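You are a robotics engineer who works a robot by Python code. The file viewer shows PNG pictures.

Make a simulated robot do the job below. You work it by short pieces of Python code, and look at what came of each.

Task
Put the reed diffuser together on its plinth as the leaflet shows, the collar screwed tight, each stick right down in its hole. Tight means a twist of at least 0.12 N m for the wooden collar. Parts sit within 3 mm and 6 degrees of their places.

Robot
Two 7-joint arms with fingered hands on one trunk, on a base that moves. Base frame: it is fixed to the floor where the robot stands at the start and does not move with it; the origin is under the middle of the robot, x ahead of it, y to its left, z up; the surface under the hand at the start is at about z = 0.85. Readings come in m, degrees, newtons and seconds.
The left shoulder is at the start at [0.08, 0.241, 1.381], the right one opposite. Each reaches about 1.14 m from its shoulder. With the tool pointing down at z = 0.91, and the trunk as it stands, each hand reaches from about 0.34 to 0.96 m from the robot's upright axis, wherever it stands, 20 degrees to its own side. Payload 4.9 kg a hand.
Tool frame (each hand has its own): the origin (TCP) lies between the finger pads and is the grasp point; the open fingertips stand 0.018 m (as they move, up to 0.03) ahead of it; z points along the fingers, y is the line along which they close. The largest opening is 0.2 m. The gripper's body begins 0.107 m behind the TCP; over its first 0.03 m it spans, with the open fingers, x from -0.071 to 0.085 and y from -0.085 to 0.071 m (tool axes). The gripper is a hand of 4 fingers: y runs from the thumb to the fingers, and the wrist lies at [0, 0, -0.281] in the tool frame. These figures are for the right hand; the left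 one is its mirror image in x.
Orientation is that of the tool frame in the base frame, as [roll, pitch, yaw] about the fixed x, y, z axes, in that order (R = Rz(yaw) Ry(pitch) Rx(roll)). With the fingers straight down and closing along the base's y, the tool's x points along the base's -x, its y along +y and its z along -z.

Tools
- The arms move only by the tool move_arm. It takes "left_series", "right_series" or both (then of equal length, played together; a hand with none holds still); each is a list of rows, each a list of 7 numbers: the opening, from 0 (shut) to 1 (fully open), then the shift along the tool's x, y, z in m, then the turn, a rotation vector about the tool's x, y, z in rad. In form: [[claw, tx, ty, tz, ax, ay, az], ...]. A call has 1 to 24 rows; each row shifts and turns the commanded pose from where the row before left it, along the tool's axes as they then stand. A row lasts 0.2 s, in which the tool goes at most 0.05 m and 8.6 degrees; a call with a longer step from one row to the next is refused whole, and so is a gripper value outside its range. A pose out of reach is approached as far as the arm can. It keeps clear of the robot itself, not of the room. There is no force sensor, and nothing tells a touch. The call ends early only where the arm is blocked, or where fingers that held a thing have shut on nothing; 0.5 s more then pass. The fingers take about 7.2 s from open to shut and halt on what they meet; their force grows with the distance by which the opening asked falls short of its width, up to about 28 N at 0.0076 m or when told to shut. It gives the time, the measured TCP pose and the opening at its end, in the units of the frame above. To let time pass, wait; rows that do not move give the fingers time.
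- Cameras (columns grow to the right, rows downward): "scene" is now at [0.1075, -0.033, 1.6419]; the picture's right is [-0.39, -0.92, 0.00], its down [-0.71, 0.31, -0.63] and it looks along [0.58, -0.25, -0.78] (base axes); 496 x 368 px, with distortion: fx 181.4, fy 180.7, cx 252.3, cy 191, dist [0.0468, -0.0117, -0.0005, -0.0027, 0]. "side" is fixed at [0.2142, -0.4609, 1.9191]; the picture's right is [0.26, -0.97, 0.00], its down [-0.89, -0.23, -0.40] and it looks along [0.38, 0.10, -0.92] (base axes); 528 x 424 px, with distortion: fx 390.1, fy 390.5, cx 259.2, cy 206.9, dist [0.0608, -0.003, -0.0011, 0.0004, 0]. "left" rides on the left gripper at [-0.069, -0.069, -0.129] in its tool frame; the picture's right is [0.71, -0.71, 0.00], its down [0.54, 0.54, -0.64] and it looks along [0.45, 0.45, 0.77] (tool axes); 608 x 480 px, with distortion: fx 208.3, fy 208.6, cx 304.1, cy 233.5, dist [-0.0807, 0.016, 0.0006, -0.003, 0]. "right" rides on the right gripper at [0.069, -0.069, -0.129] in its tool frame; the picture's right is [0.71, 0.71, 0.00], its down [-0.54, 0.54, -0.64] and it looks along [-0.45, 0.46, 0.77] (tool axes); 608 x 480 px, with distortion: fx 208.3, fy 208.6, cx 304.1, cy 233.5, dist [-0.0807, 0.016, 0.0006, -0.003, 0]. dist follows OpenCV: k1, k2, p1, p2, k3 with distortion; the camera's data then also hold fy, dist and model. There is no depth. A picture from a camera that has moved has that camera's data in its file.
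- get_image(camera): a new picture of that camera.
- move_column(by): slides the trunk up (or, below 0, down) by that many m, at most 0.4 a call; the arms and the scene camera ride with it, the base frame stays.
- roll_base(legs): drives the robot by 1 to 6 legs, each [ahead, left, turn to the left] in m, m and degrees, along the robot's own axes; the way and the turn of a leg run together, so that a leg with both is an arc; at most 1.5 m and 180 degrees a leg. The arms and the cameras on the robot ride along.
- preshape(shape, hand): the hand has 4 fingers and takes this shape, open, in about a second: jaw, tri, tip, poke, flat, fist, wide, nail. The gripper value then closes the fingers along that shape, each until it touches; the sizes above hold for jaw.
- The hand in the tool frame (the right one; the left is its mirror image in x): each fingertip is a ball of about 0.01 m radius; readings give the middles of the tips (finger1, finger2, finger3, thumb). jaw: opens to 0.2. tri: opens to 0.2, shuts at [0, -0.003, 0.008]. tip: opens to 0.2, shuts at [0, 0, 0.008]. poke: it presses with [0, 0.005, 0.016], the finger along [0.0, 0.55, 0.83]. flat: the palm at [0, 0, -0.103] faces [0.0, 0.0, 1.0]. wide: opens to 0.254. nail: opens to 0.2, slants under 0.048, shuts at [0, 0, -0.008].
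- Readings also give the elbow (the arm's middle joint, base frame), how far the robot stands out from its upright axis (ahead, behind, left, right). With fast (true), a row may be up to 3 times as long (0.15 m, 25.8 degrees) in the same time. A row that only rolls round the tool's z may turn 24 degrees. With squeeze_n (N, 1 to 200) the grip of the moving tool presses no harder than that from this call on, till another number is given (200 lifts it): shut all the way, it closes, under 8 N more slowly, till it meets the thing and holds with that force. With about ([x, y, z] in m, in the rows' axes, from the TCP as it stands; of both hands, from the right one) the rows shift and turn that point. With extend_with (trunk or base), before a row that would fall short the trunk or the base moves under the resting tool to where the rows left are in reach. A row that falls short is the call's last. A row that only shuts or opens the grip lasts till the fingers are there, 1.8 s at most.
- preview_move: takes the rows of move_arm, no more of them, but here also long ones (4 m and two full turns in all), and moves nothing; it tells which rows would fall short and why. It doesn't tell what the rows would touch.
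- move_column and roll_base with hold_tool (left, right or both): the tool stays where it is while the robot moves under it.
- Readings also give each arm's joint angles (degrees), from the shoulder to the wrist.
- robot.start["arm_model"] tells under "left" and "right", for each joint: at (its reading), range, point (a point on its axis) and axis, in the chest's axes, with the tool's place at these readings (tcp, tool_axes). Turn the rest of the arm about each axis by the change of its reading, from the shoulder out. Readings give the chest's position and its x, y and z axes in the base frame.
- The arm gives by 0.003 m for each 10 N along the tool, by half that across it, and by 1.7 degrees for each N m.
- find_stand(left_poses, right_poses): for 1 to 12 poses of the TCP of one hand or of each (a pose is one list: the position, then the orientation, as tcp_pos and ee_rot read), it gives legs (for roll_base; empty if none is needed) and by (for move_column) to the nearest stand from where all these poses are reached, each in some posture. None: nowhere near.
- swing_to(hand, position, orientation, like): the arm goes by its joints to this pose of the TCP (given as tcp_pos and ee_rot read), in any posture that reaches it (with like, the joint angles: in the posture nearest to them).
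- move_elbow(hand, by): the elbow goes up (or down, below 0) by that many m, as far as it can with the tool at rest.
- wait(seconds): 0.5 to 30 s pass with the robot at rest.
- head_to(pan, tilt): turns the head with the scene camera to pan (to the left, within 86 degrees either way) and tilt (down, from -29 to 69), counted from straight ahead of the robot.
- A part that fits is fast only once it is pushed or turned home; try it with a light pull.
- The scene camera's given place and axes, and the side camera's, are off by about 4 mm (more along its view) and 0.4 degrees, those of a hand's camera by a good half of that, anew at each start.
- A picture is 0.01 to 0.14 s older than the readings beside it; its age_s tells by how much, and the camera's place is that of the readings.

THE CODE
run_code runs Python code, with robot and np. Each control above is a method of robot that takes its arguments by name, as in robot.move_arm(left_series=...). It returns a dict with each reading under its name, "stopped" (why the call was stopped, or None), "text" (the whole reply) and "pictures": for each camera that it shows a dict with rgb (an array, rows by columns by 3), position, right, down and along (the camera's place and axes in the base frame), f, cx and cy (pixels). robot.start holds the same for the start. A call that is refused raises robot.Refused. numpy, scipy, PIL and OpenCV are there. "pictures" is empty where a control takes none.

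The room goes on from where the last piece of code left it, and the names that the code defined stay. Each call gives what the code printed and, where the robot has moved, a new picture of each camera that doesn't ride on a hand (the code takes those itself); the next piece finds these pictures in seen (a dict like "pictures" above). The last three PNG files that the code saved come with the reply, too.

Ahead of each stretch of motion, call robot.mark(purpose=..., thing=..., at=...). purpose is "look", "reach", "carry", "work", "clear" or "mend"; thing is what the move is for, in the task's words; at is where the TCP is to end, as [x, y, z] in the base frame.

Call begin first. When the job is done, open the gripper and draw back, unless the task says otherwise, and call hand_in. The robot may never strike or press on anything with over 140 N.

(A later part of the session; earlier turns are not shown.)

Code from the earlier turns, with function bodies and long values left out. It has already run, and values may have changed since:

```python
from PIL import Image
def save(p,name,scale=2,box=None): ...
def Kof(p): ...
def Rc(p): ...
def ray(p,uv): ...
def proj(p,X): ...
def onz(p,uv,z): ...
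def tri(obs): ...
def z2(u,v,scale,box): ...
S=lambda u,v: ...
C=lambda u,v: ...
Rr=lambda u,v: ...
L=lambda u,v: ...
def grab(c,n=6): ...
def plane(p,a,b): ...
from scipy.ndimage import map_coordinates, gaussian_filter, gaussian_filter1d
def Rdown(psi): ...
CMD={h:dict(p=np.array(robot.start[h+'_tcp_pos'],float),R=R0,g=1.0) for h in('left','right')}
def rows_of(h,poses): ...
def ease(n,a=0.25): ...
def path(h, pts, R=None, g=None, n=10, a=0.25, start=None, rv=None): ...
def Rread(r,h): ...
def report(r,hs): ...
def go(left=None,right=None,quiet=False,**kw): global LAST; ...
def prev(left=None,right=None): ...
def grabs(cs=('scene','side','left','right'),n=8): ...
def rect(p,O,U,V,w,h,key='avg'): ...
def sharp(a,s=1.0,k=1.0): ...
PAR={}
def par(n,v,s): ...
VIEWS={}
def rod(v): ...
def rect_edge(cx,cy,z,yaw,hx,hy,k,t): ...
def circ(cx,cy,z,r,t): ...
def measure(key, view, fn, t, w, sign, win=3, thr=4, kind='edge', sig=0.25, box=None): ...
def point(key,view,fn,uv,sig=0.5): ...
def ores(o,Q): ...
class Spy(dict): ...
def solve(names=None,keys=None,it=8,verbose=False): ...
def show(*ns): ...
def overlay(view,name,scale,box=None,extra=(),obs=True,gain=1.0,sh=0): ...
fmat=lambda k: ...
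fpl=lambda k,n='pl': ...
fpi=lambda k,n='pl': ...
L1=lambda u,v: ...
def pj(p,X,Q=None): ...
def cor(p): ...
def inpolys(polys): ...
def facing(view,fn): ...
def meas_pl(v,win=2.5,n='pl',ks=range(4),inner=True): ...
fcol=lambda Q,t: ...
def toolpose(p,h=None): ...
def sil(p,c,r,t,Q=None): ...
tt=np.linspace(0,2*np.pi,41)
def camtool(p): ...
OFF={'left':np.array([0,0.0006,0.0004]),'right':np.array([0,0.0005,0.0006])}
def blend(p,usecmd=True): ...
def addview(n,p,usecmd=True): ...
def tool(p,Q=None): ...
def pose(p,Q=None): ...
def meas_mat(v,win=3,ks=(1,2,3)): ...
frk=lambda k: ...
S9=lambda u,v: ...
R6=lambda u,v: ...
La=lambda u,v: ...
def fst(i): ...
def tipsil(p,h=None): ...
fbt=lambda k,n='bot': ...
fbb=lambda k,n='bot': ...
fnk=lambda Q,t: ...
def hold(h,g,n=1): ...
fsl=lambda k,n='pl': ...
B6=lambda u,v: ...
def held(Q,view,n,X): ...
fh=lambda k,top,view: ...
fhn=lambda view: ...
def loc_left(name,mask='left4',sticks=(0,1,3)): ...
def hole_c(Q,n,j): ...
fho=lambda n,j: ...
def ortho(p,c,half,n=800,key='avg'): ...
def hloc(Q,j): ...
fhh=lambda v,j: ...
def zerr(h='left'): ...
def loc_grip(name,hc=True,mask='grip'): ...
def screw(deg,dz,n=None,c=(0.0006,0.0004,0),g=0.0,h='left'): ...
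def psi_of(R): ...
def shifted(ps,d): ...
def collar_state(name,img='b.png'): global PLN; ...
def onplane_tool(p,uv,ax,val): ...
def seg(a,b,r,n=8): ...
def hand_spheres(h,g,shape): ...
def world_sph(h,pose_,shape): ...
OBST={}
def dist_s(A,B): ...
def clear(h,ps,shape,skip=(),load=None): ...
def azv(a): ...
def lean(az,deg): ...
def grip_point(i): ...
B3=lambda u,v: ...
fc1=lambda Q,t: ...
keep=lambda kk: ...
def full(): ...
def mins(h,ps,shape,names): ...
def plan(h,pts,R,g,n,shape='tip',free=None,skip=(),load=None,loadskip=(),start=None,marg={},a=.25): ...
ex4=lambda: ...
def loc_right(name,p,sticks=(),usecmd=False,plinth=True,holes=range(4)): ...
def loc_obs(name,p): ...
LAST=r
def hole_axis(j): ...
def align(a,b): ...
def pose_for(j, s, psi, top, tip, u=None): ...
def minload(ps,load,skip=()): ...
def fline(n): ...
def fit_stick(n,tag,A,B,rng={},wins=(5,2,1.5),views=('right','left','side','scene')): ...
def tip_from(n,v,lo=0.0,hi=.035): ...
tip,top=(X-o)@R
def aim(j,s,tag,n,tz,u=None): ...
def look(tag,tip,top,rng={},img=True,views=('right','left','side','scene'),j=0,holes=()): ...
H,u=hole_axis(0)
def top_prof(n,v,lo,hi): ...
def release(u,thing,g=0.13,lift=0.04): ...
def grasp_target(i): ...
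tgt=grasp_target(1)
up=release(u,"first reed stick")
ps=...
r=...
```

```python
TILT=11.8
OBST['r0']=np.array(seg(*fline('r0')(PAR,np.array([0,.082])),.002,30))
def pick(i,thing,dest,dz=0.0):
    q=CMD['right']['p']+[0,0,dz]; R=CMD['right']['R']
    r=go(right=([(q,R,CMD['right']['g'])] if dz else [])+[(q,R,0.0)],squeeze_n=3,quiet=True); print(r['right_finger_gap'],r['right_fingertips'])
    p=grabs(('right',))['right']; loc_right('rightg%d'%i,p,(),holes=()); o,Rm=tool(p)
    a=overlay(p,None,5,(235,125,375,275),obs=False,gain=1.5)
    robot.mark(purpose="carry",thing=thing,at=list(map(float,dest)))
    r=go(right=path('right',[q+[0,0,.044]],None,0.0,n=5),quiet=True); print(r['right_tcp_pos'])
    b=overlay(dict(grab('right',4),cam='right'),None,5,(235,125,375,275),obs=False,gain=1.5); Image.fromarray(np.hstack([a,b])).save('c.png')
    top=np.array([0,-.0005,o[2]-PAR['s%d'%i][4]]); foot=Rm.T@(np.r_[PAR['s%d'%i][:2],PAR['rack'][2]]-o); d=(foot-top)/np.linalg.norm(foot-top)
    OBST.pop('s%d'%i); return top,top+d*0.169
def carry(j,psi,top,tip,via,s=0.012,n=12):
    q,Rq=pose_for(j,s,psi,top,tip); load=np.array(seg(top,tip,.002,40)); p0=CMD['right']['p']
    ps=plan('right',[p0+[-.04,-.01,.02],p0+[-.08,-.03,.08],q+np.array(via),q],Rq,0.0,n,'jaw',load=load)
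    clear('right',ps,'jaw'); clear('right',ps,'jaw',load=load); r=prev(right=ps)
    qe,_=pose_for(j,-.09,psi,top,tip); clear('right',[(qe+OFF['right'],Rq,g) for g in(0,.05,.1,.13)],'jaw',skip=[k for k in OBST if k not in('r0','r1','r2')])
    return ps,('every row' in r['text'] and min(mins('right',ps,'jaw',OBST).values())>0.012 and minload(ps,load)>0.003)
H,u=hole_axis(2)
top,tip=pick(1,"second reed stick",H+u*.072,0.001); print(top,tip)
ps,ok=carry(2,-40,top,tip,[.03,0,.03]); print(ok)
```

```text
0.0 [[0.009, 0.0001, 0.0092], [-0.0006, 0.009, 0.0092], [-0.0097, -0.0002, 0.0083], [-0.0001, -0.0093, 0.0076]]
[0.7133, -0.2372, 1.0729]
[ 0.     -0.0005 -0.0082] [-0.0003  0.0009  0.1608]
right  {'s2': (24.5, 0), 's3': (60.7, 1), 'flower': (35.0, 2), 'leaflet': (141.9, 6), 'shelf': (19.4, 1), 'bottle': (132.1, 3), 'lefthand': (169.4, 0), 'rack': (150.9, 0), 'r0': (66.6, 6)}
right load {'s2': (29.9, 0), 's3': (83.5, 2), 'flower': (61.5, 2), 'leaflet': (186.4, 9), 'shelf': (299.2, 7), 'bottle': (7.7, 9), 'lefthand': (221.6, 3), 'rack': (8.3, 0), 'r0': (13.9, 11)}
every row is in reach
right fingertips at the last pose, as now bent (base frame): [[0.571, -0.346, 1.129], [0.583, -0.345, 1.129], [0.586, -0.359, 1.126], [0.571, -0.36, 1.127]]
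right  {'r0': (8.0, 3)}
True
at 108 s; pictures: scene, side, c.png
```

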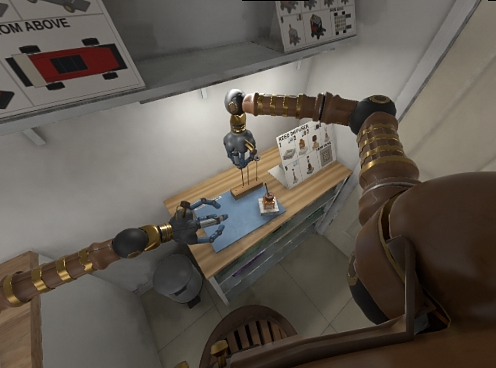

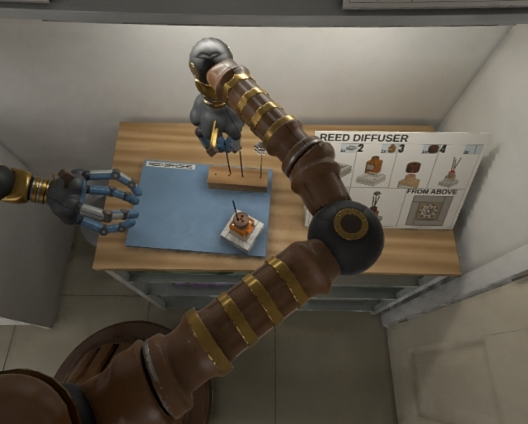

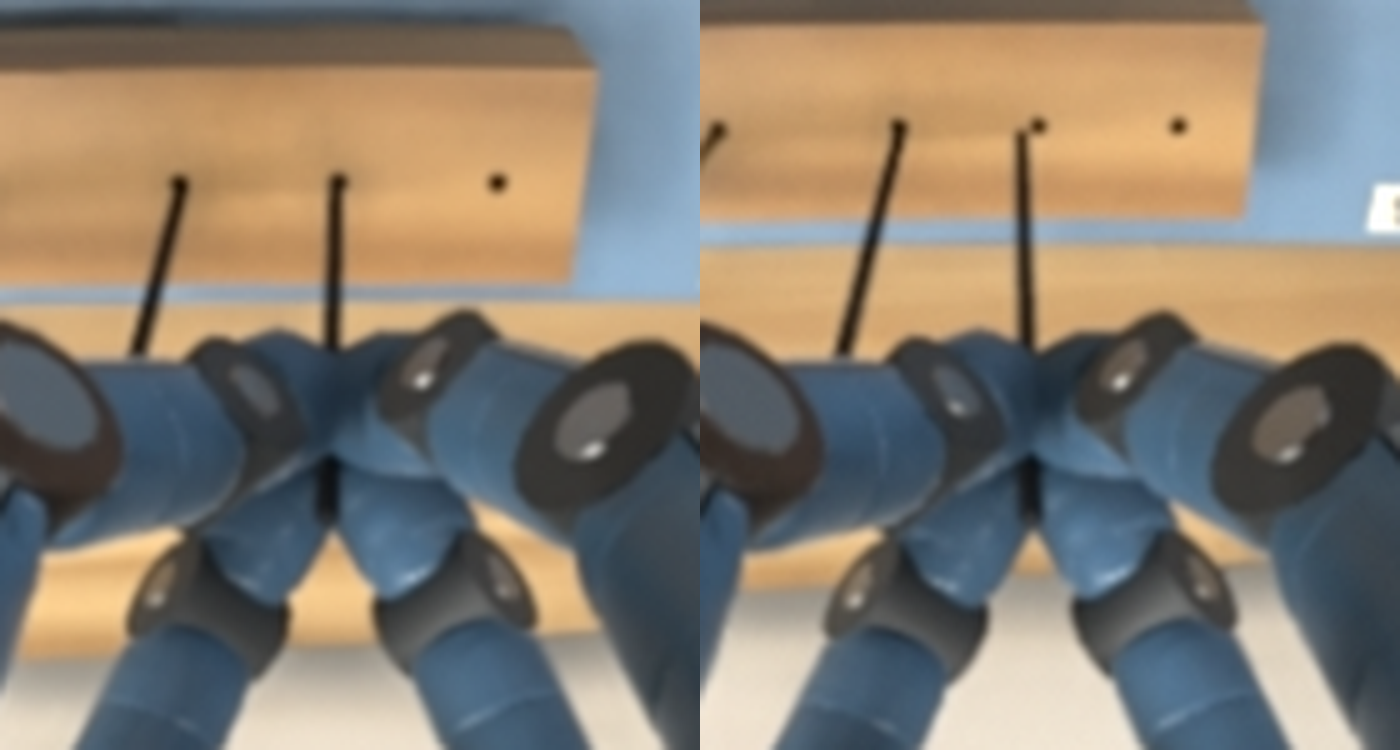

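```python
tip=onplane_tool(VIEWS['rightg1'],z2(321.5,133,5,(235,125)),2,tip[2]); print(tip)
ps,ok=carry(2,-40,top,tip,[.03,0,.03])
if ok:
    r=go(right=ps)
    tz=look('40',tip,top,dict(left=(.05,.125)),j=2); print('tip by left',tip_from('k40','left40'))
```

```text
[-0.003  -0.0033  0.1608]
right  {'s2': (24.5, 0), 's3': (60.6, 1), 'flower': (34.8, 2), 'leaflet': (141.2, 6), 'shelf': (19.4, 1), 'bottle': (132.1, 3), 'lefthand': (169.4, 0), 'rack': (150.9, 0), 'r0': (66.9, 6)}
right load {'s2': (27.9, 0), 's3': (79.5, 1), 'flower': (60.8, 2), 'leaflet': (185.9, 8), 'shelf': (299.0, 7), 'bottle': (7.7, 9), 'lefthand': (222.6, 3), 'rack': (8.2, 0), 'r0': (13.9, 11)}
every row is in reach
right fingertips at the last pose, as now bent (base frame): [[0.571, -0.346, 1.129], [0.584, -0.345, 1.129], [0.586, -0.359, 1.126], [0.571, -0.36, 1.127]]
right  {'r0': (7.9, 3)}
t 110.5 stopped None
right pos [0.5794, -0.3547, 1.1375] rot [171.1, -9.4, 141.0] gap 0.0 | err mm [1.1 0.9 2.8] deg [-0.29  0.06  0.28]
  joints [73.5, 88.6, -84.2, 115.2, 101.7, -88.4, -8.2] elbow [0.2475, -0.6579, 1.3718] tips [[0.009, 0.0001, 0.0092], [-0.0006, 0.009, 0.0092], [-0.0104, -0.0011, 0.0086], [-0.0001, -0.0093, 0.0076]]
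k40 [ 0.5748 -0.322   0.0186 -0.208   0.0109] [0.0006 0.0004 0.0078 0.0049 0.01  ] {'right': np.float64(-0.0), 'left': np.float64(0.02), 'side': np.float64(0.1), 'scene': np.float64(0.06)}
tool-cmd [-0.0003  0.0001  0.0018] tip z 0.01087467514476892 in tool [[-0.004  -0.0021  0.1608]
 [-0.0007 -0.0011 -0.0085]]
miss at mouth [ 0.0014 -0.0029] slope [ 0.0186 -0.208 ] [ 0.0237 -0.2076]
tip by left 0.01206956597700049
at 110 s; pictures: scene, side, a.png, b.png
```

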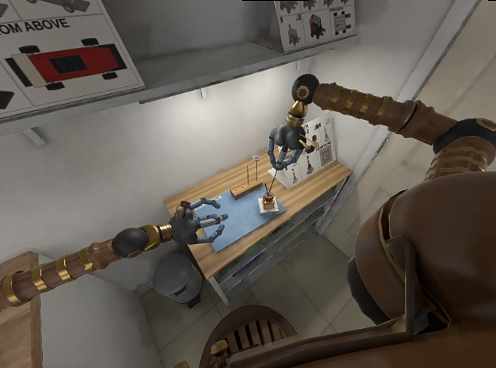

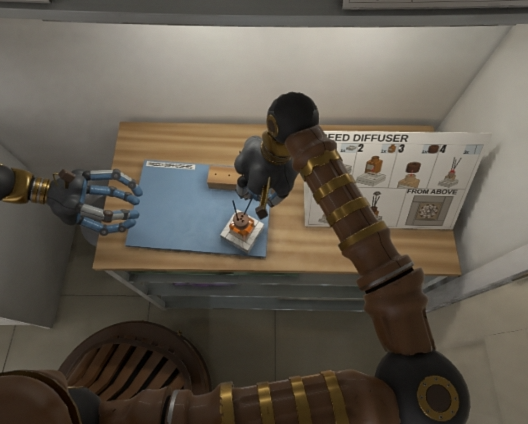

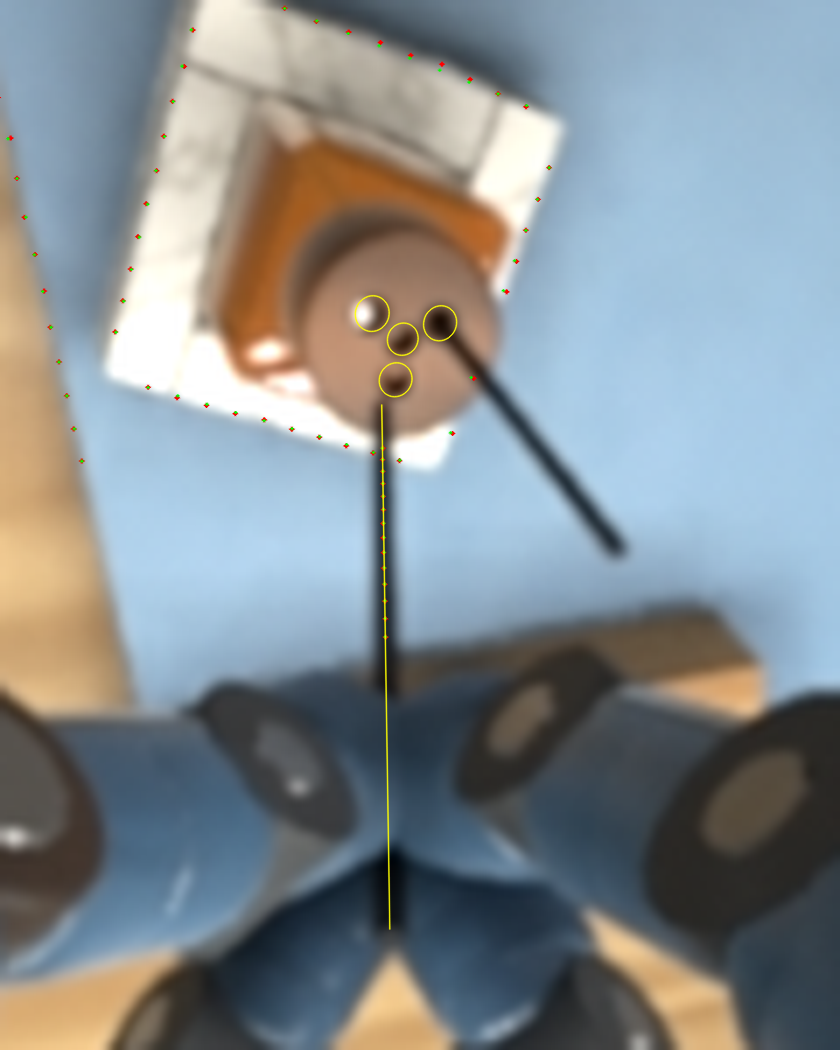

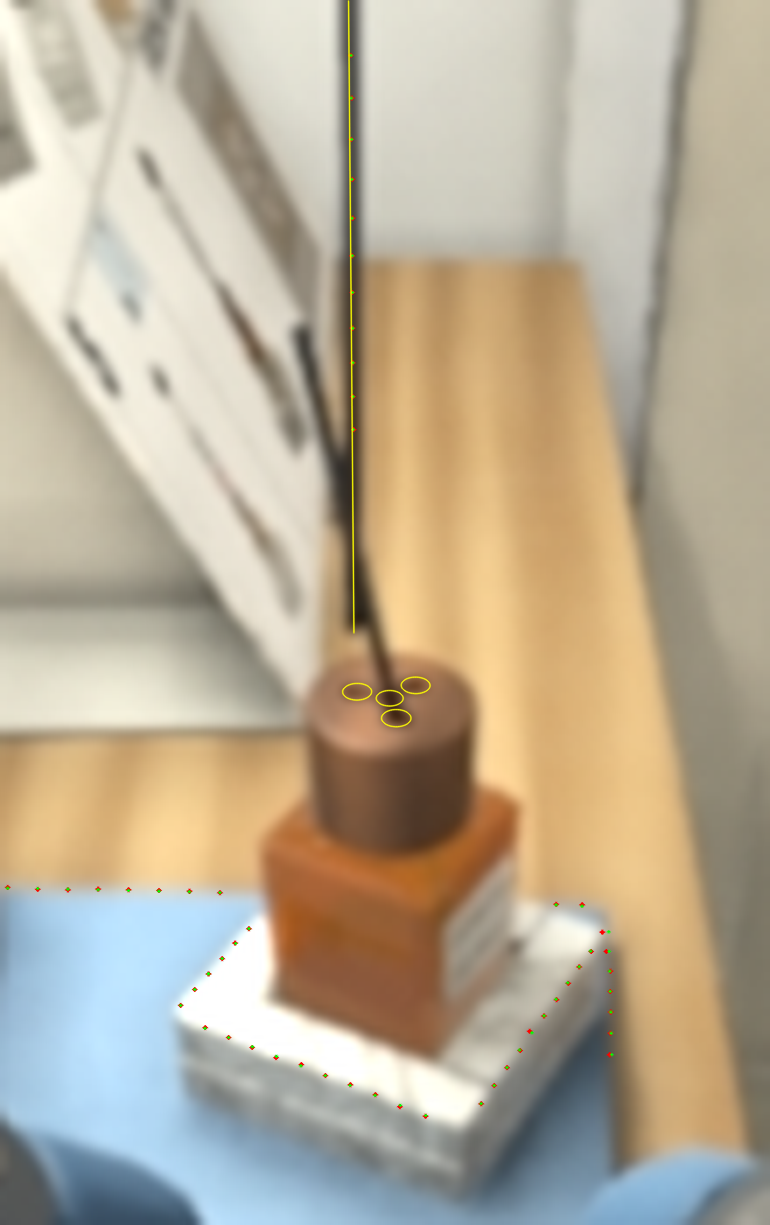

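```python
def enter(j,tag,tz,depth=0.025):
    q0,Rq=aim(j,0.003,tag,'k'+tag,tz); q,_=aim(j,-depth,tag,'k'+tag,tz); u=hole_axis(j)[1]
    ps=path('right',[q0+u*.007,q0],Rq,0.0,n=3,a=0); ps.append((q0-u*.002,Rq,0.0)); ps+=path('right',[q],None,0.0,n=5,start=ps[-1])
    return go(right=ps)
o,R=tool(VIEWS['right40']); tip,top=(fline('k40')(PAR,np.array([tz,tz+.165]))-o)@R
r=enter(2,'40',tz)
tz=look('41',tip,top,dict(left=(.055,.10),right=(.02,.085),side=(.03,.06),scene=(.03,.08)),j=2)
```

```text
t 113.3 stopped None
right pos [0.5777, -0.3432, 1.1017] rot [171.2, -9.9, 141.0] gap 0.0 | err mm [0.9 2.2 2.4] deg [-0.02  0.23  0.24]
  joints [72.9, 86.3, -87.5, 115.9, 98.5, -86.3, -7.4] elbow [0.2512, -0.6563, 1.3492] tips [[0.009, 0.0001, 0.0092], [-0.001, 0.0089, 0.0093], [-0.0104, -0.0011, 0.0086], [-0.0001, -0.0093, 0.0076]]
k41 [ 0.5727 -0.3187  0.0324 -0.1957 -0.0245] [0.0008 0.0003 0.0098 0.0055 0.01  ] {'right': np.float64(-0.01), 'left': np.float64(0.03), 'side': np.float64(0.0), 'scene': np.float64(-0.08)}
tool-cmd [0.0001 0.0017 0.0016] tip z -0.024499930445318507 in tool [[-0.0048 -0.0047  0.1602]
 [-0.0005 -0.0006 -0.0076]]
miss at mouth [-0.0007  0.0004] slope [ 0.0324 -0.1957] [ 0.0237 -0.2076]
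at 113 s; pictures: scene, side, a.png, b.png
```

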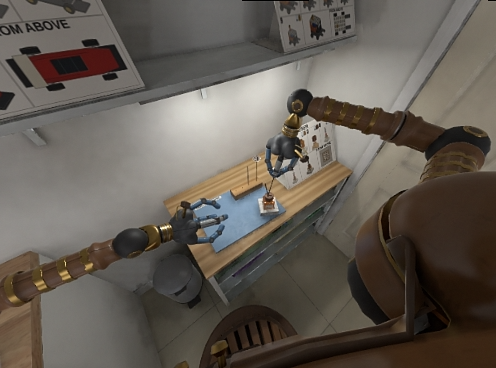

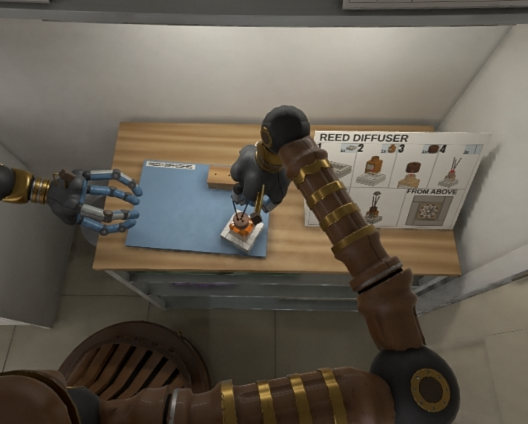

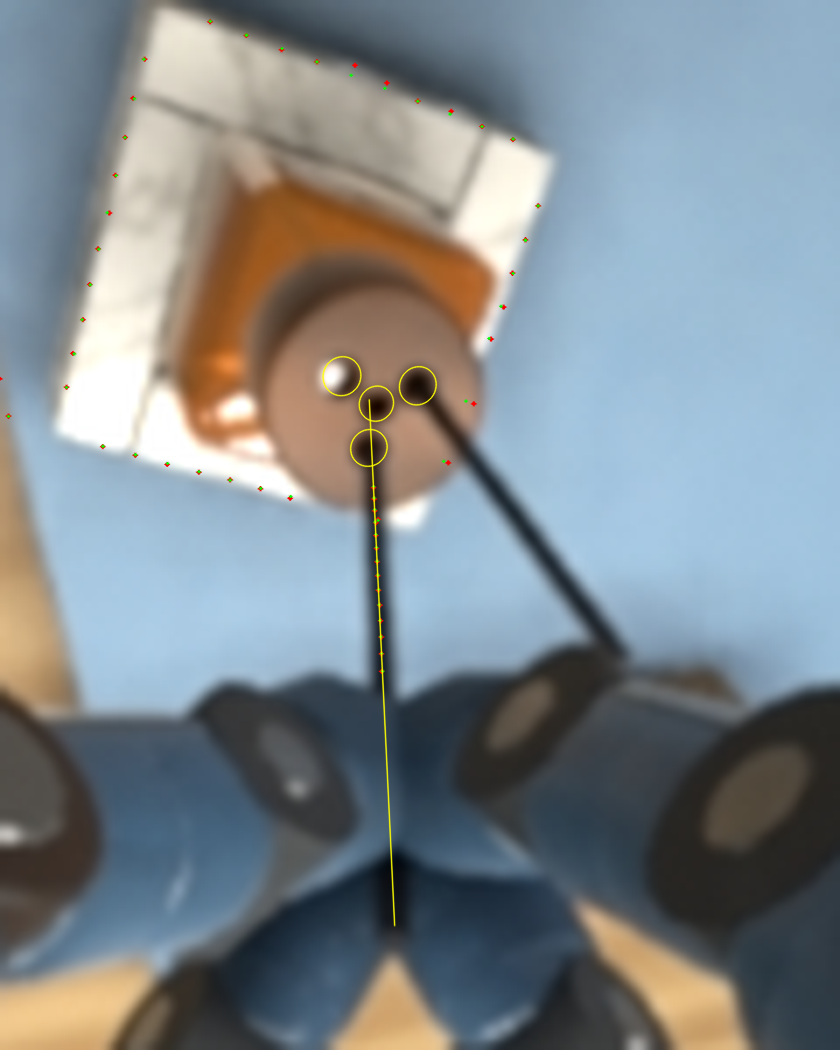

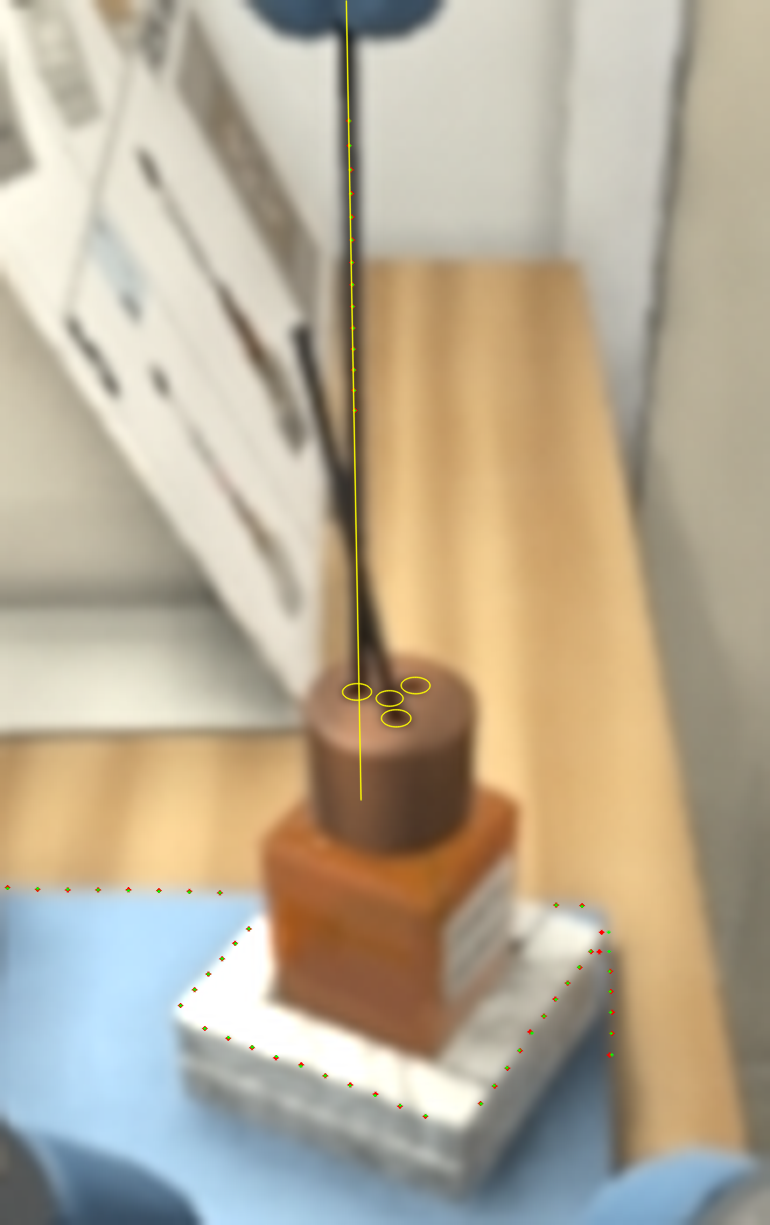

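```python
def push_home(j,tag,tz,thing,depth=0.0915):
    H,u=hole_axis(j); q,Rq=aim(j,-depth,tag,'k'+tag,tz)
    robot.mark(purpose="work",thing=thing,at=list(map(float,q+OFF['right'])))
    ps=path('right',[q],Rq,0.0,n=10); ps+=[ps[-1]]
    clear('right',[(x[0]+OFF['right'],x[1],0) for x in ps],'jaw',skip=[k for k in OBST if k not in('r0','r1','r2')])
    return go(right=ps)
r=push_home(2,'41',tz,"second reed stick")
tz=look('42',tip,top,dict(left=(.002,.008),right=(.012,.03)),views=('right',),j=2)
H,u=hole_axis(2); PAR['k42'][:4]=[H[0],H[1],u[0]/u[2],u[1]/u[2]]
top_prof('k42','left42',.07,.09); top_prof('k42','right42',.07,.09)
```

```text
right  {'r0': (8.4, 9)}
t 115.7 stopped None
right pos [0.5741, -0.3325, 1.0385] rot [170.5, -9.5, 140.6] gap 0.0 | err mm [-0.7  1.3  4.5] deg [-0.4  -0.03 -0.17]
  joints [72.9, 82.0, -92.8, 116.4, 92.1, -82.6, -6.8] elbow [0.2511, -0.6498, 1.3136] tips [[0.009, 0.0001, 0.0092], [-0.0003, 0.0092, 0.0087], [-0.0101, 0.0005, 0.0094], [0.0003, -0.0101, 0.0086]]
k42 [ 0.5733 -0.3185  0.0075 -0.1986 -0.0861] [0.0099 0.0013 0.0497 0.0189 0.01  ] {'right': np.float64(-0.0)}
tool-cmd [-0.0007  0.001   0.0053] tip z -0.0860823389181431 in tool [[-0.0052 -0.0033  0.1604]
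 [ 0.0005  0.0001 -0.0073]]
miss at mouth [-0.0001  0.0006] slope [ 0.0075 -0.1986] [ 0.0237 -0.2076]
left42 top at 0.081 {70: 74, 71: 63, 72: 50, 73: 38, 74: 30, 75: 28, 76: 27, 77: 27, 78: 29, 79: 30, 80: 39, 81: 70, 82: 114, 83: 141, 84: 149, 85: 150, 86: 152, 87: 154, 88: 155, 89: 156}
right42 top at 0.083 {70: 11, 71: 13, 72: 14, 73: 15, 74: 15, 75: 16, 76: 16, 77: 17, 78: 16, 79: 16, 80: 19, 81: 28, 82: 47, 83: 79, 84: 112, 85: 130, 86: 135, 87: 136, 88: 136, 89: 137}
at 116 s; pictures: scene, side, a.png, b.png
```

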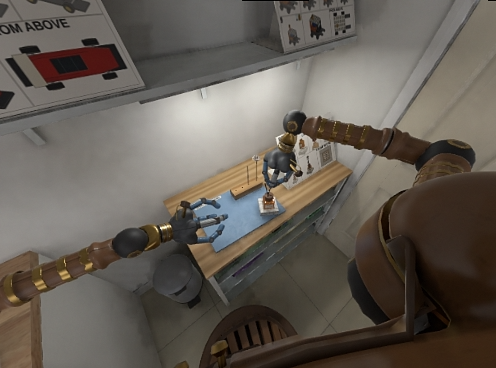

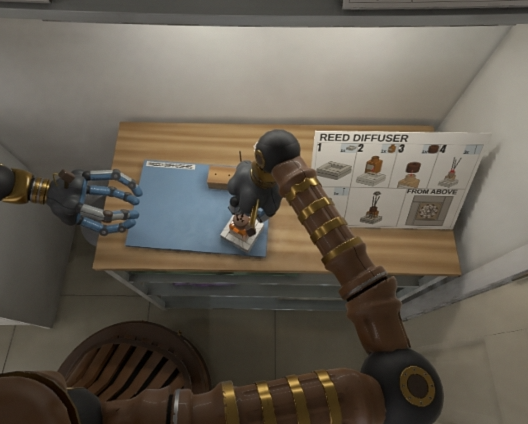

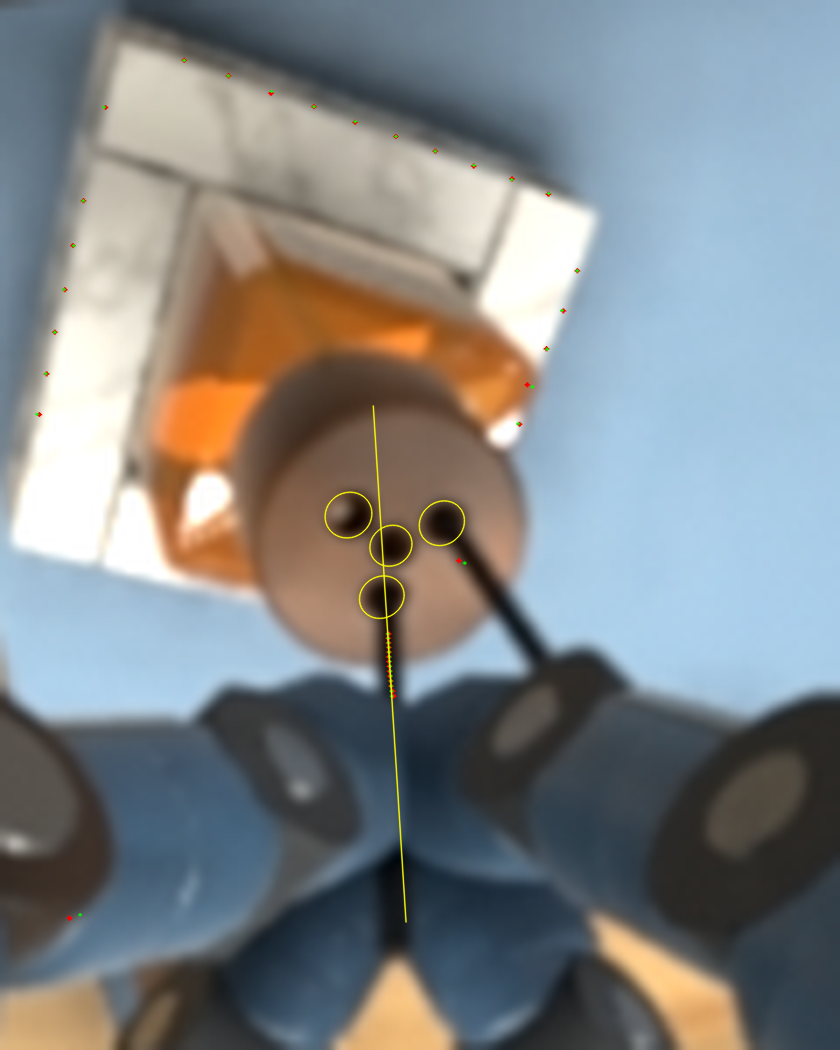

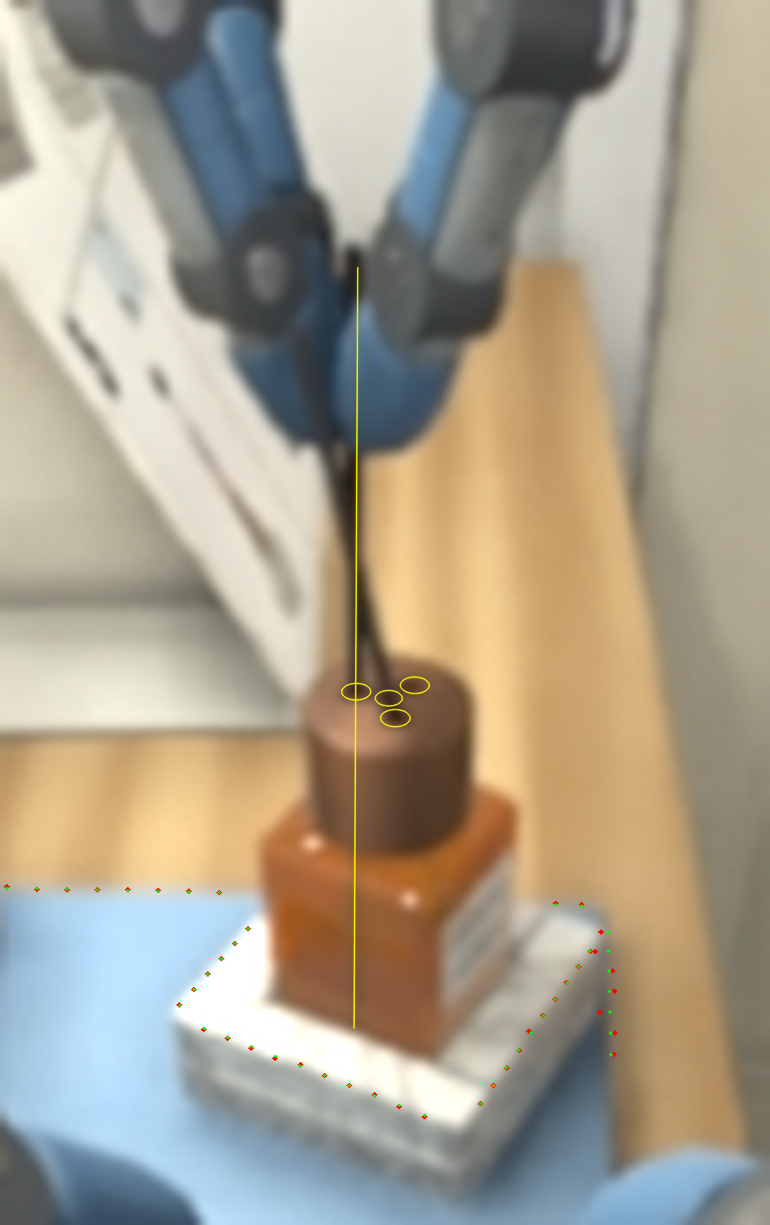

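```python
r=go(right=path('right',[CMD['right']['p']+u*0.0053],None,0.0,n=2),quiet=True)
tz=look('43',tip,top,dict(right=(.012,.03)),views=('right',),j=2,img=False); top_prof('k42','left43',.076,.086)
OBST['r1']=np.array(seg(*fline('k42')(PAR,np.array([0,.082])),.002,30))
GZ=0.013; OFF['right']=np.array([-.0006,.0016,.002])
tgt=grasp_target(2)
up=release(u,"second reed stick",0.12)
ps=plan('right',[up[-1][0]+u*.02,tgt+[-.04,0.02,.05],tgt+[0,0.005,.05],tgt],Rdown(-35),0.12,13,'jaw',start=up[-1],marg=dict(shelf=.028),a=.2)
clear('right',up+ps,'jaw'); r=prev(right=up+ps); print(np.array([x[0] for x in ps]))
ok='every row' in r['text'] and min(mins('right',up+ps,'jaw',OBST).values())>0.004 and LAST['right_finger_gap']>0.02
def arrive(tag,i):
    Pn=grabs(); loc_right('right'+tag,Pn['right'],(),holes=()); loc_obs('left'+tag,Pn['left']); addview('side'+tag,Pn['side']); addview('scene'+tag,Pn['scene'])
    overlay('right'+tag,'a.png',6,(185,135,385,295),[fst(i)(PAR,np.array([0,.1346]))]+tipsil(Pn['right']),gain=1.4);overlay('left'+tag,'b.png',5,(125,0,355,175),gain=1.3)
if ok:
    robot.mark(purpose="reach",thing="third reed stick",at=list(map(float,tgt+OFF['right'])))
    r=go(right=up+ps); arrive('44',2)
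```

```text
k43 [ 0.5733 -0.3183  0.0125 -0.2159 -0.0844] [0.01   0.001  0.0498 0.0179 0.01  ] {'right': np.float64(0.02)}
tool-cmd [-0.0006  0.0017  0.0017] tip z -0.08441987715826749 in tool [[-0.004  -0.0022  0.1608]
 [-0.0003 -0.0007 -0.0076]]
miss at mouth [-0.      0.0008] slope [ 0.0125 -0.2159] [ 0.0237 -0.2076]
left43 top at 0.082 {76: 28, 77: 28, 78: 34, 79: 41, 80: 43, 81: 54, 82: 88, 83: 127, 84: 150, 85: 155}
0.0248 [[0.0223, -0.0004, 0.0076], [0.0002, 0.0222, 0.0079], [-0.0216, -0.0004, 0.0081], [0.0003, -0.0212, 0.0068]]
right  {'s2': (6.3, 13), 's3': (19.5, 15), 'flower': (-2.4, 13), 'leaflet': (113.2, 8), 'shelf': (32.3, 11), 'bottle': (62.0, 0), 'lefthand': (186.1, 11), 'rack': (108.3, 15), 'r0': (11.1, 0), 'r1': (8.4, 0)}
every row is in reach
right fingertips at the last pose, as now bent (base frame): [[0.704, -0.261, 1.022], [0.734, -0.256, 1.022], [0.74, -0.287, 1.022], [0.709, -0.292, 1.022]]
[[ 0.5787 -0.3422  1.0783]
 [ 0.5876 -0.3393  1.0795]
 [ 0.6029 -0.3321  1.0798]
 [ 0.6203 -0.3221  1.0786]
 [ 0.6382 -0.3111  1.0768]
 [ 0.6559 -0.3002  1.0746]
 [ 0.673  -0.2904  1.072 ]
 [ 0.6888 -0.2825  1.0686]
 [ 0.7024 -0.2769  1.0634]
 [ 0.7131 -0.2741  1.0552]
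 [ 0.7196 -0.2741  1.0433]
 [ 0.7217 -0.2753  1.033 ]
 [ 0.722  -0.2759  1.029 ]]
at 118 s; pictures: scene, side
```

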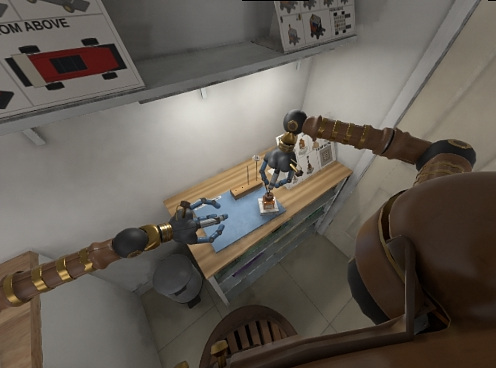

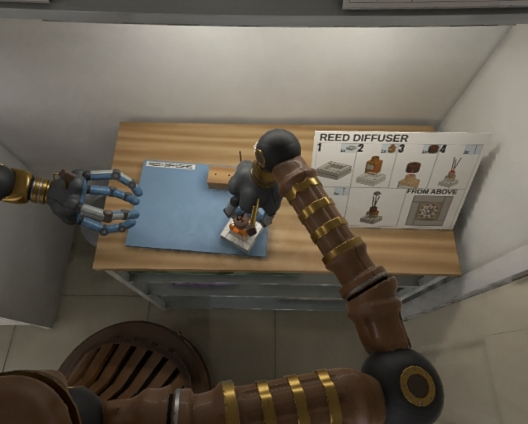

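```python
par('fl',[0.7355,-0.328,1.053,0.021],[.004,.004,.01,.004])
ffl=lambda Q,t:circ(*Q['fl'],t)
def headpts(c,R=np.eye(3)):
    return [c+circ(0,0,z,r_,tt)@R.T for z,r_ in((0,.0215),(.007,.019),(.0125,.0135),(.017,.006),(-.006,.012))]
ex=headpts(np.array([0.7352,-0.3283,1.052]))+[fst(3)(PAR,np.array([0.1,.17]))]
a=overlay('left26',None,12,(160,0,210,50),ex,obs=False);b=overlay('right26',None,12,(292,272,342,322),ex,obs=False,gain=1.3)
c_=overlay('side26',None,20,(246,133,276,163),ex,obs=False);d=overlay('left26',None,12,(160,0,210,50),obs=False,sh=1)
Image.fromarray(np.vstack([np.hstack([a,b]),np.hstack([c_,d])])).save('a.png')
```

```text
at 118 s; pictures: a.png
```

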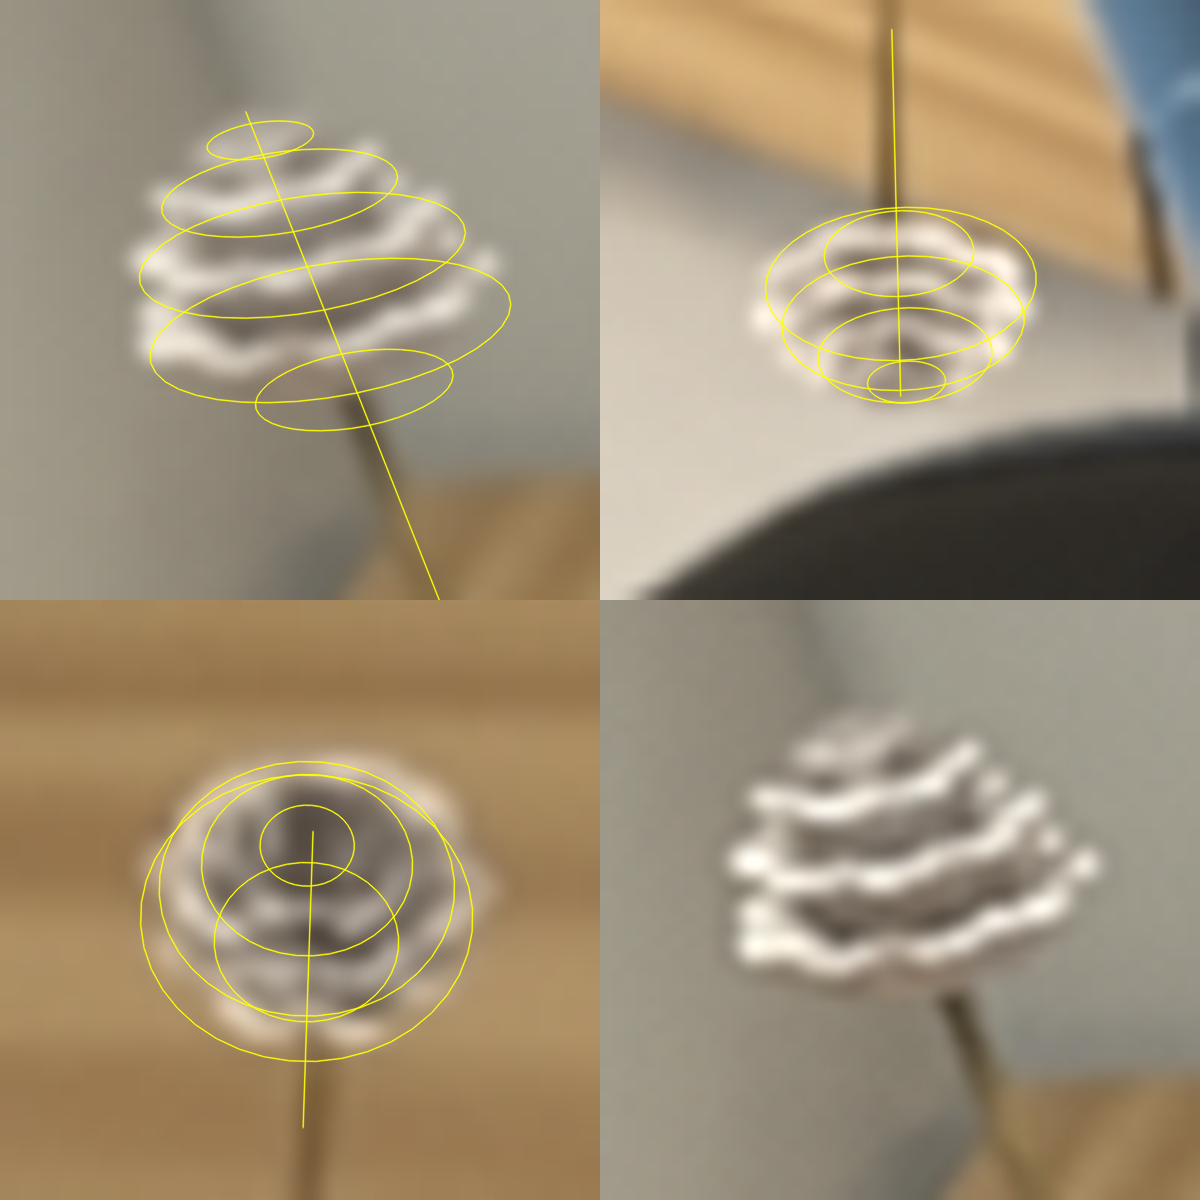

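```python
FC=np.array([0.7358,-0.3288,1.0545])
OBST['flower']=np.array([np.r_[FC+.021*azv(a)+[0,0,z],.001] for a in range(0,360,10) for z in(-.004,0,.004,.008,.012,.015)]+[np.r_[FC,.02]])
g=grip_point(2); print(g)
for tl in(0,4,7):
    Rg=lean(104,tl)*Rdown(-31); tg=g+[0,0.0005,0]+Rg.apply([0,0,-.008]); clear('right',[(tg,Rg,.11),(tg,Rg,0)],'jaw',skip=[k for k in OBST if k not in('flower','s2')])
Rg=lean(104,6)*Rdown(-31); tgt=g+[0,0.0005,0]+Rg.apply([0,0,-.008])-OFF['right']
ps=plan('right',[up[-1][0]+u*.02,tgt+[-.04,0.03,.05],tgt+[0,0.008,.05],tgt],Rg,0.12,13,'jaw',start=up[-1],marg=dict(shelf=.028),a=.2)
sh_=lambda ps:[(x[0]+OFF['right'],x[1],x[2]) for x in ps]
clear('right',sh_(up+ps),'jaw'); r=prev(right=up+ps)
ok='every row' in r['text'] and min(mins('right',sh_(up+ps),'jaw',OBST).values())>0.0035
if ok:
    robot.mark(purpose="reach",thing="third reed stick",at=list(map(float,tgt+OFF['right'])))
    r=go(right=up+ps); arrive('44',2)
```

```text
[ 0.7224 -0.2731  1.023 ]
right  {'s2': (-3.3, 1), 'flower': (4.6, 1)}
right  {'s2': (-3.3, 1), 'flower': (6.1, 0)}
right  {'s2': (-3.4, 1), 'flower': (7.2, 0)}
right  {'s2': (6.1, 13), 's3': (25.8, 15), 'flower': (6.8, 15), 'leaflet': (121.3, 7), 'shelf': (26.3, 11), 'bottle': (63.7, 0), 'lefthand': (178.6, 10), 'rack': (108.7, 15), 'r0': (9.4, 0), 'r1': (7.6, 0)}
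every row is in reach
right fingertips at the last pose, as now bent (base frame): [[0.704, -0.261, 1.02], [0.734, -0.253, 1.02], [0.742, -0.283, 1.024], [0.711, -0.291, 1.024]]
t 122.0 stopped None
right pos [0.7232, -0.2696, 1.031] rot [-175.9, 4.0, 149.3] gap 0.0252 | err mm [0.4 3.8 2. ] deg [0.25 0.13 0.15]
  joints [46.1, 89.6, -97.3, 97.0, 83.8, -86.2, -7.7] elbow [0.4164, -0.5323, 1.3655] tips [[0.0223, -0.0004, 0.0076], [0.0002, 0.0222, 0.0079], [-0.0216, -0.0004, 0.0081], [0.0003, -0.0212, 0.0068]]
at 122 s; pictures: scene, side, a.png, b.png
```

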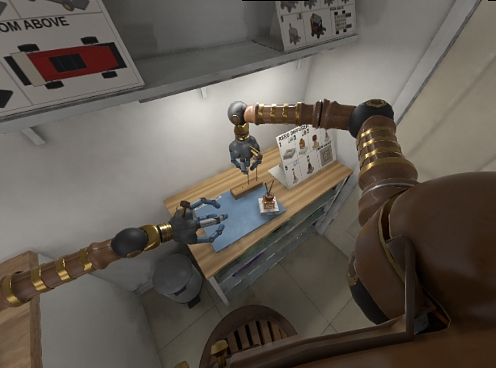

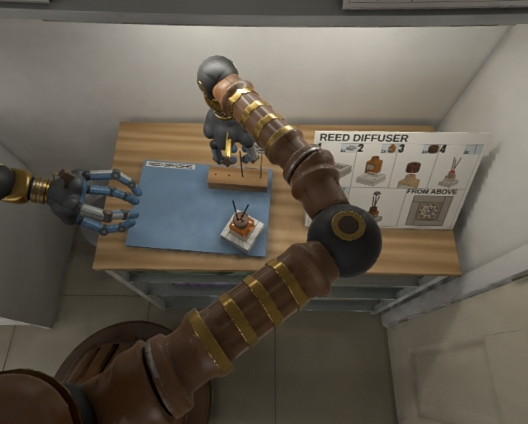

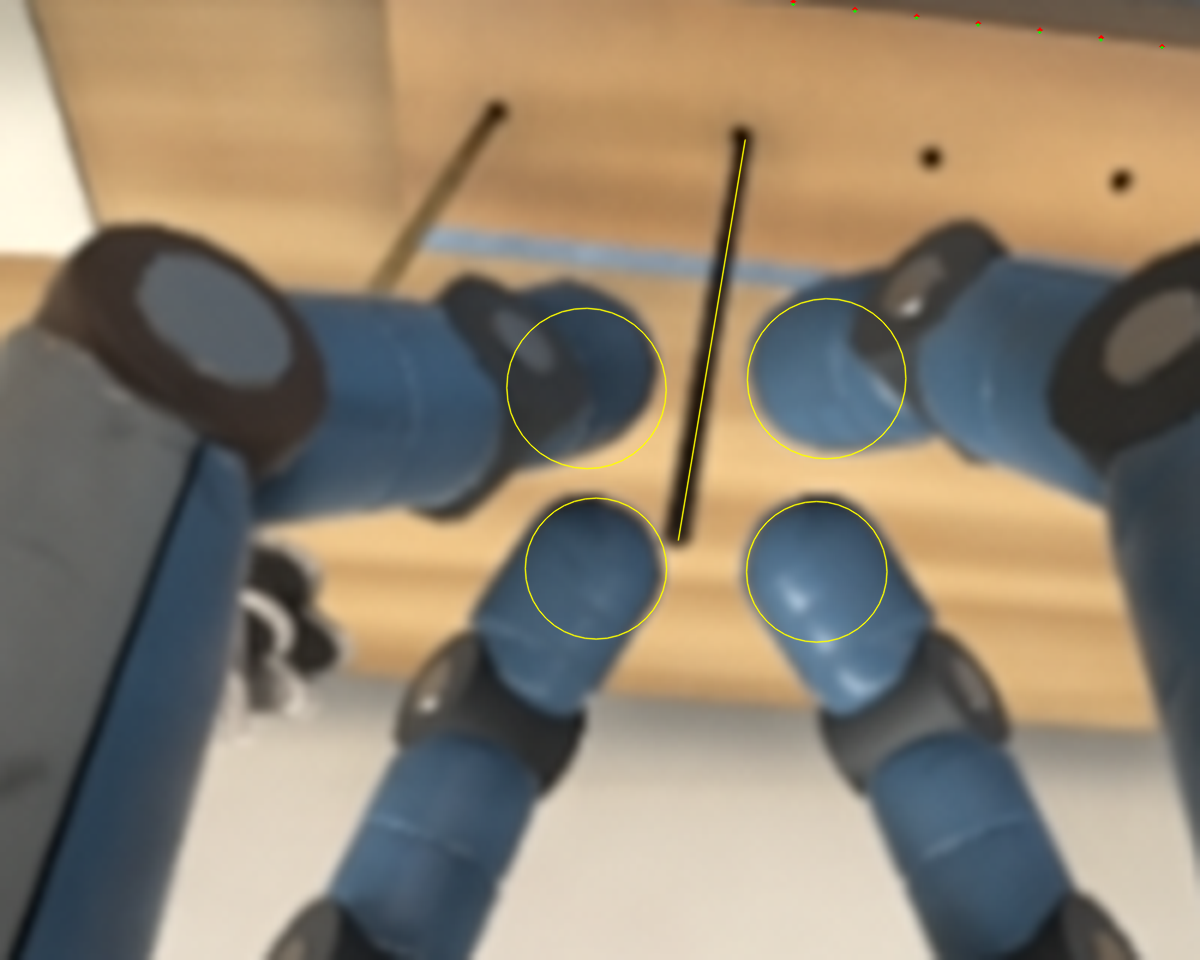

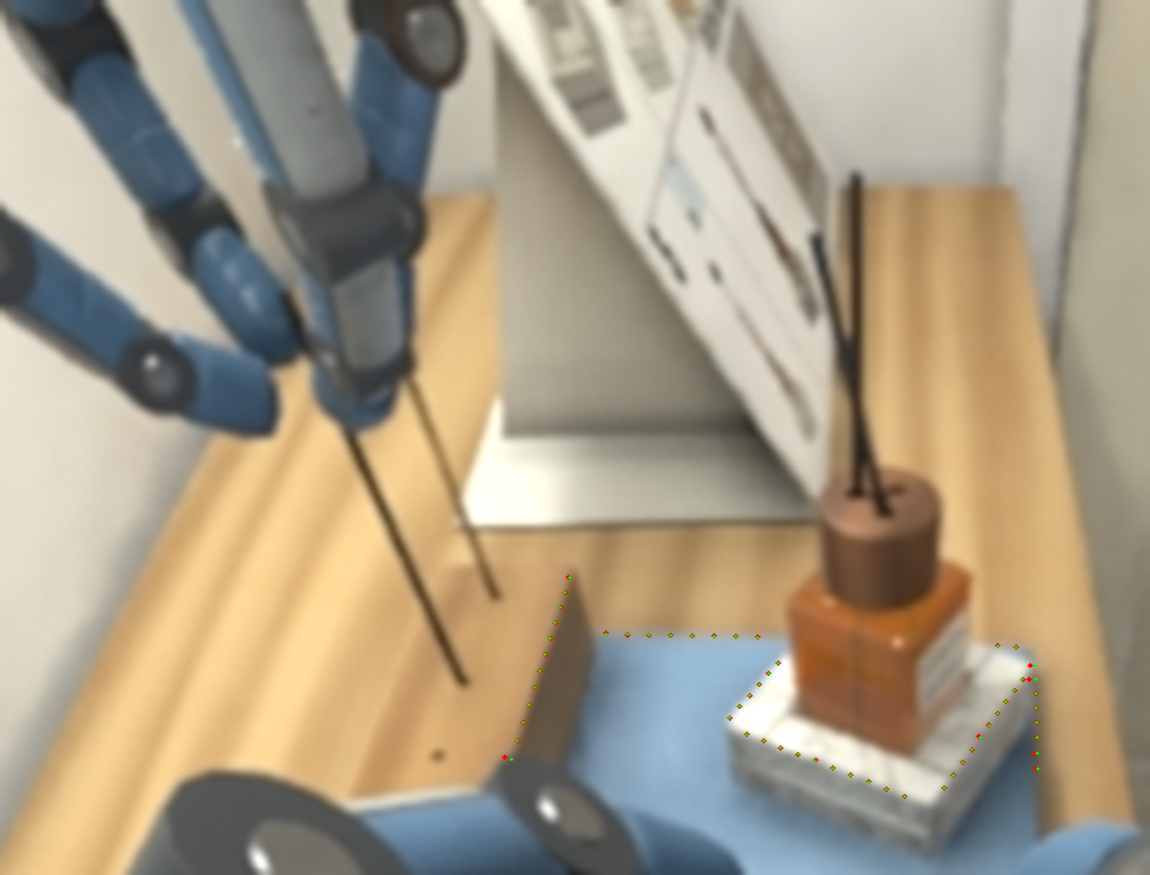

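```python
fit_stick('r1','44',*fline('k42')(PAR,np.array([.08,0])),dict(left=(.045,.075),side=(.025,.07),scene=(.04,.07)),views=('left','side','scene')); top_prof('r1','left44',.076,.086)
fit_stick('r0b','44',*fline('r0')(PAR,np.array([.08,0])),dict(left=(.058,.078),side=(.025,.07),scene=(.04,.07)),wins=(2,1.5),views=('left','side','scene'))
OBST['r1']=np.array(seg(*fline('r1')(PAR,np.array([0,.082])),.002,30))
o,R=tool(VIEWS['right44']); d=grip_point(2)+[-.0005,-.0003,0]-(o+R@[0,0,.008]); print(d)
def pick(i,thing,dest,d,lift=.043,sq=3):
    q=CMD['right']['p']+d; R=CMD['right']['R']
    r=go(right=[(q,R,CMD['right']['g']),(q,R,0.0)],squeeze_n=sq,quiet=True); print(r['right_finger_gap'],r['right_fingertips'])
    p=grabs(('right',))['right']; loc_right('rightg%d'%i,p,(),holes=()); o,Rm=tool(p)
    a=overlay(p,None,5,(235,125,375,275),obs=False,gain=1.5)
    robot.mark(purpose="carry",thing=thing,at=list(map(float,dest)))
    r=go(right=path('right',[q+[0,0,lift]],None,0.0,n=5),quiet=True); print(r['right_tcp_pos'])
    b=overlay(dict(grab('right',4),cam='right'),None,5,(235,125,375,275),obs=False,gain=1.5); Image.fromarray(np.hstack([a,b])).save('c.png')
    gpt=np.array([0,-.0005,.009]); foot=Rm.T@(np.r_[PAR['s%d'%i][:2],PAR['rack'][2]]-o); d=(foot-gpt)/np.linalg.norm(foot-gpt); top=foot-d*(PAR['s%d'%i][4]-PAR['rack'][2])
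    OBST.pop('s%d'%i); return top,top+d*0.169
H,u=hole_axis(1)
top,tip=pick(2,"third reed stick",H+u*.075,d); print(top,tip)
```

```text
r1 [ 0.5726 -0.3195  0.0276 -0.2151  0.    ] [0.001  0.0013 0.0169 0.0258 0.01  ] {'left': np.float64(-0.0), 'side': np.float64(-0.0), 'scene': np.float64(-0.0)}
left44 top at 0.082 {76: 40, 77: 40, 78: 41, 79: 44, 80: 51, 81: 72, 82: 106, 83: 131, 84: 138, 85: 139}
r0b [ 0.5616 -0.3107  0.1808  0.1541  0.    ] [0.0013 0.0013 0.0197 0.0245 0.01  ] {'left': np.float64(-0.01), 'side': np.float64(0.01), 'scene': np.float64(0.0)}
[ 0.     -0.0025  0.    ]
0.0002 [[0.0097, -0.0005, 0.0096], [-0.0005, 0.0095, 0.0101], [-0.0101, 0.0, 0.0094], [-0.0002, -0.01, 0.009]]
[0.723, -0.2731, 1.074]
[-0.0011 -0.0015 -0.0052] [0.0115 0.0107 0.1628]
at 125 s; pictures: scene, side, c.png
```

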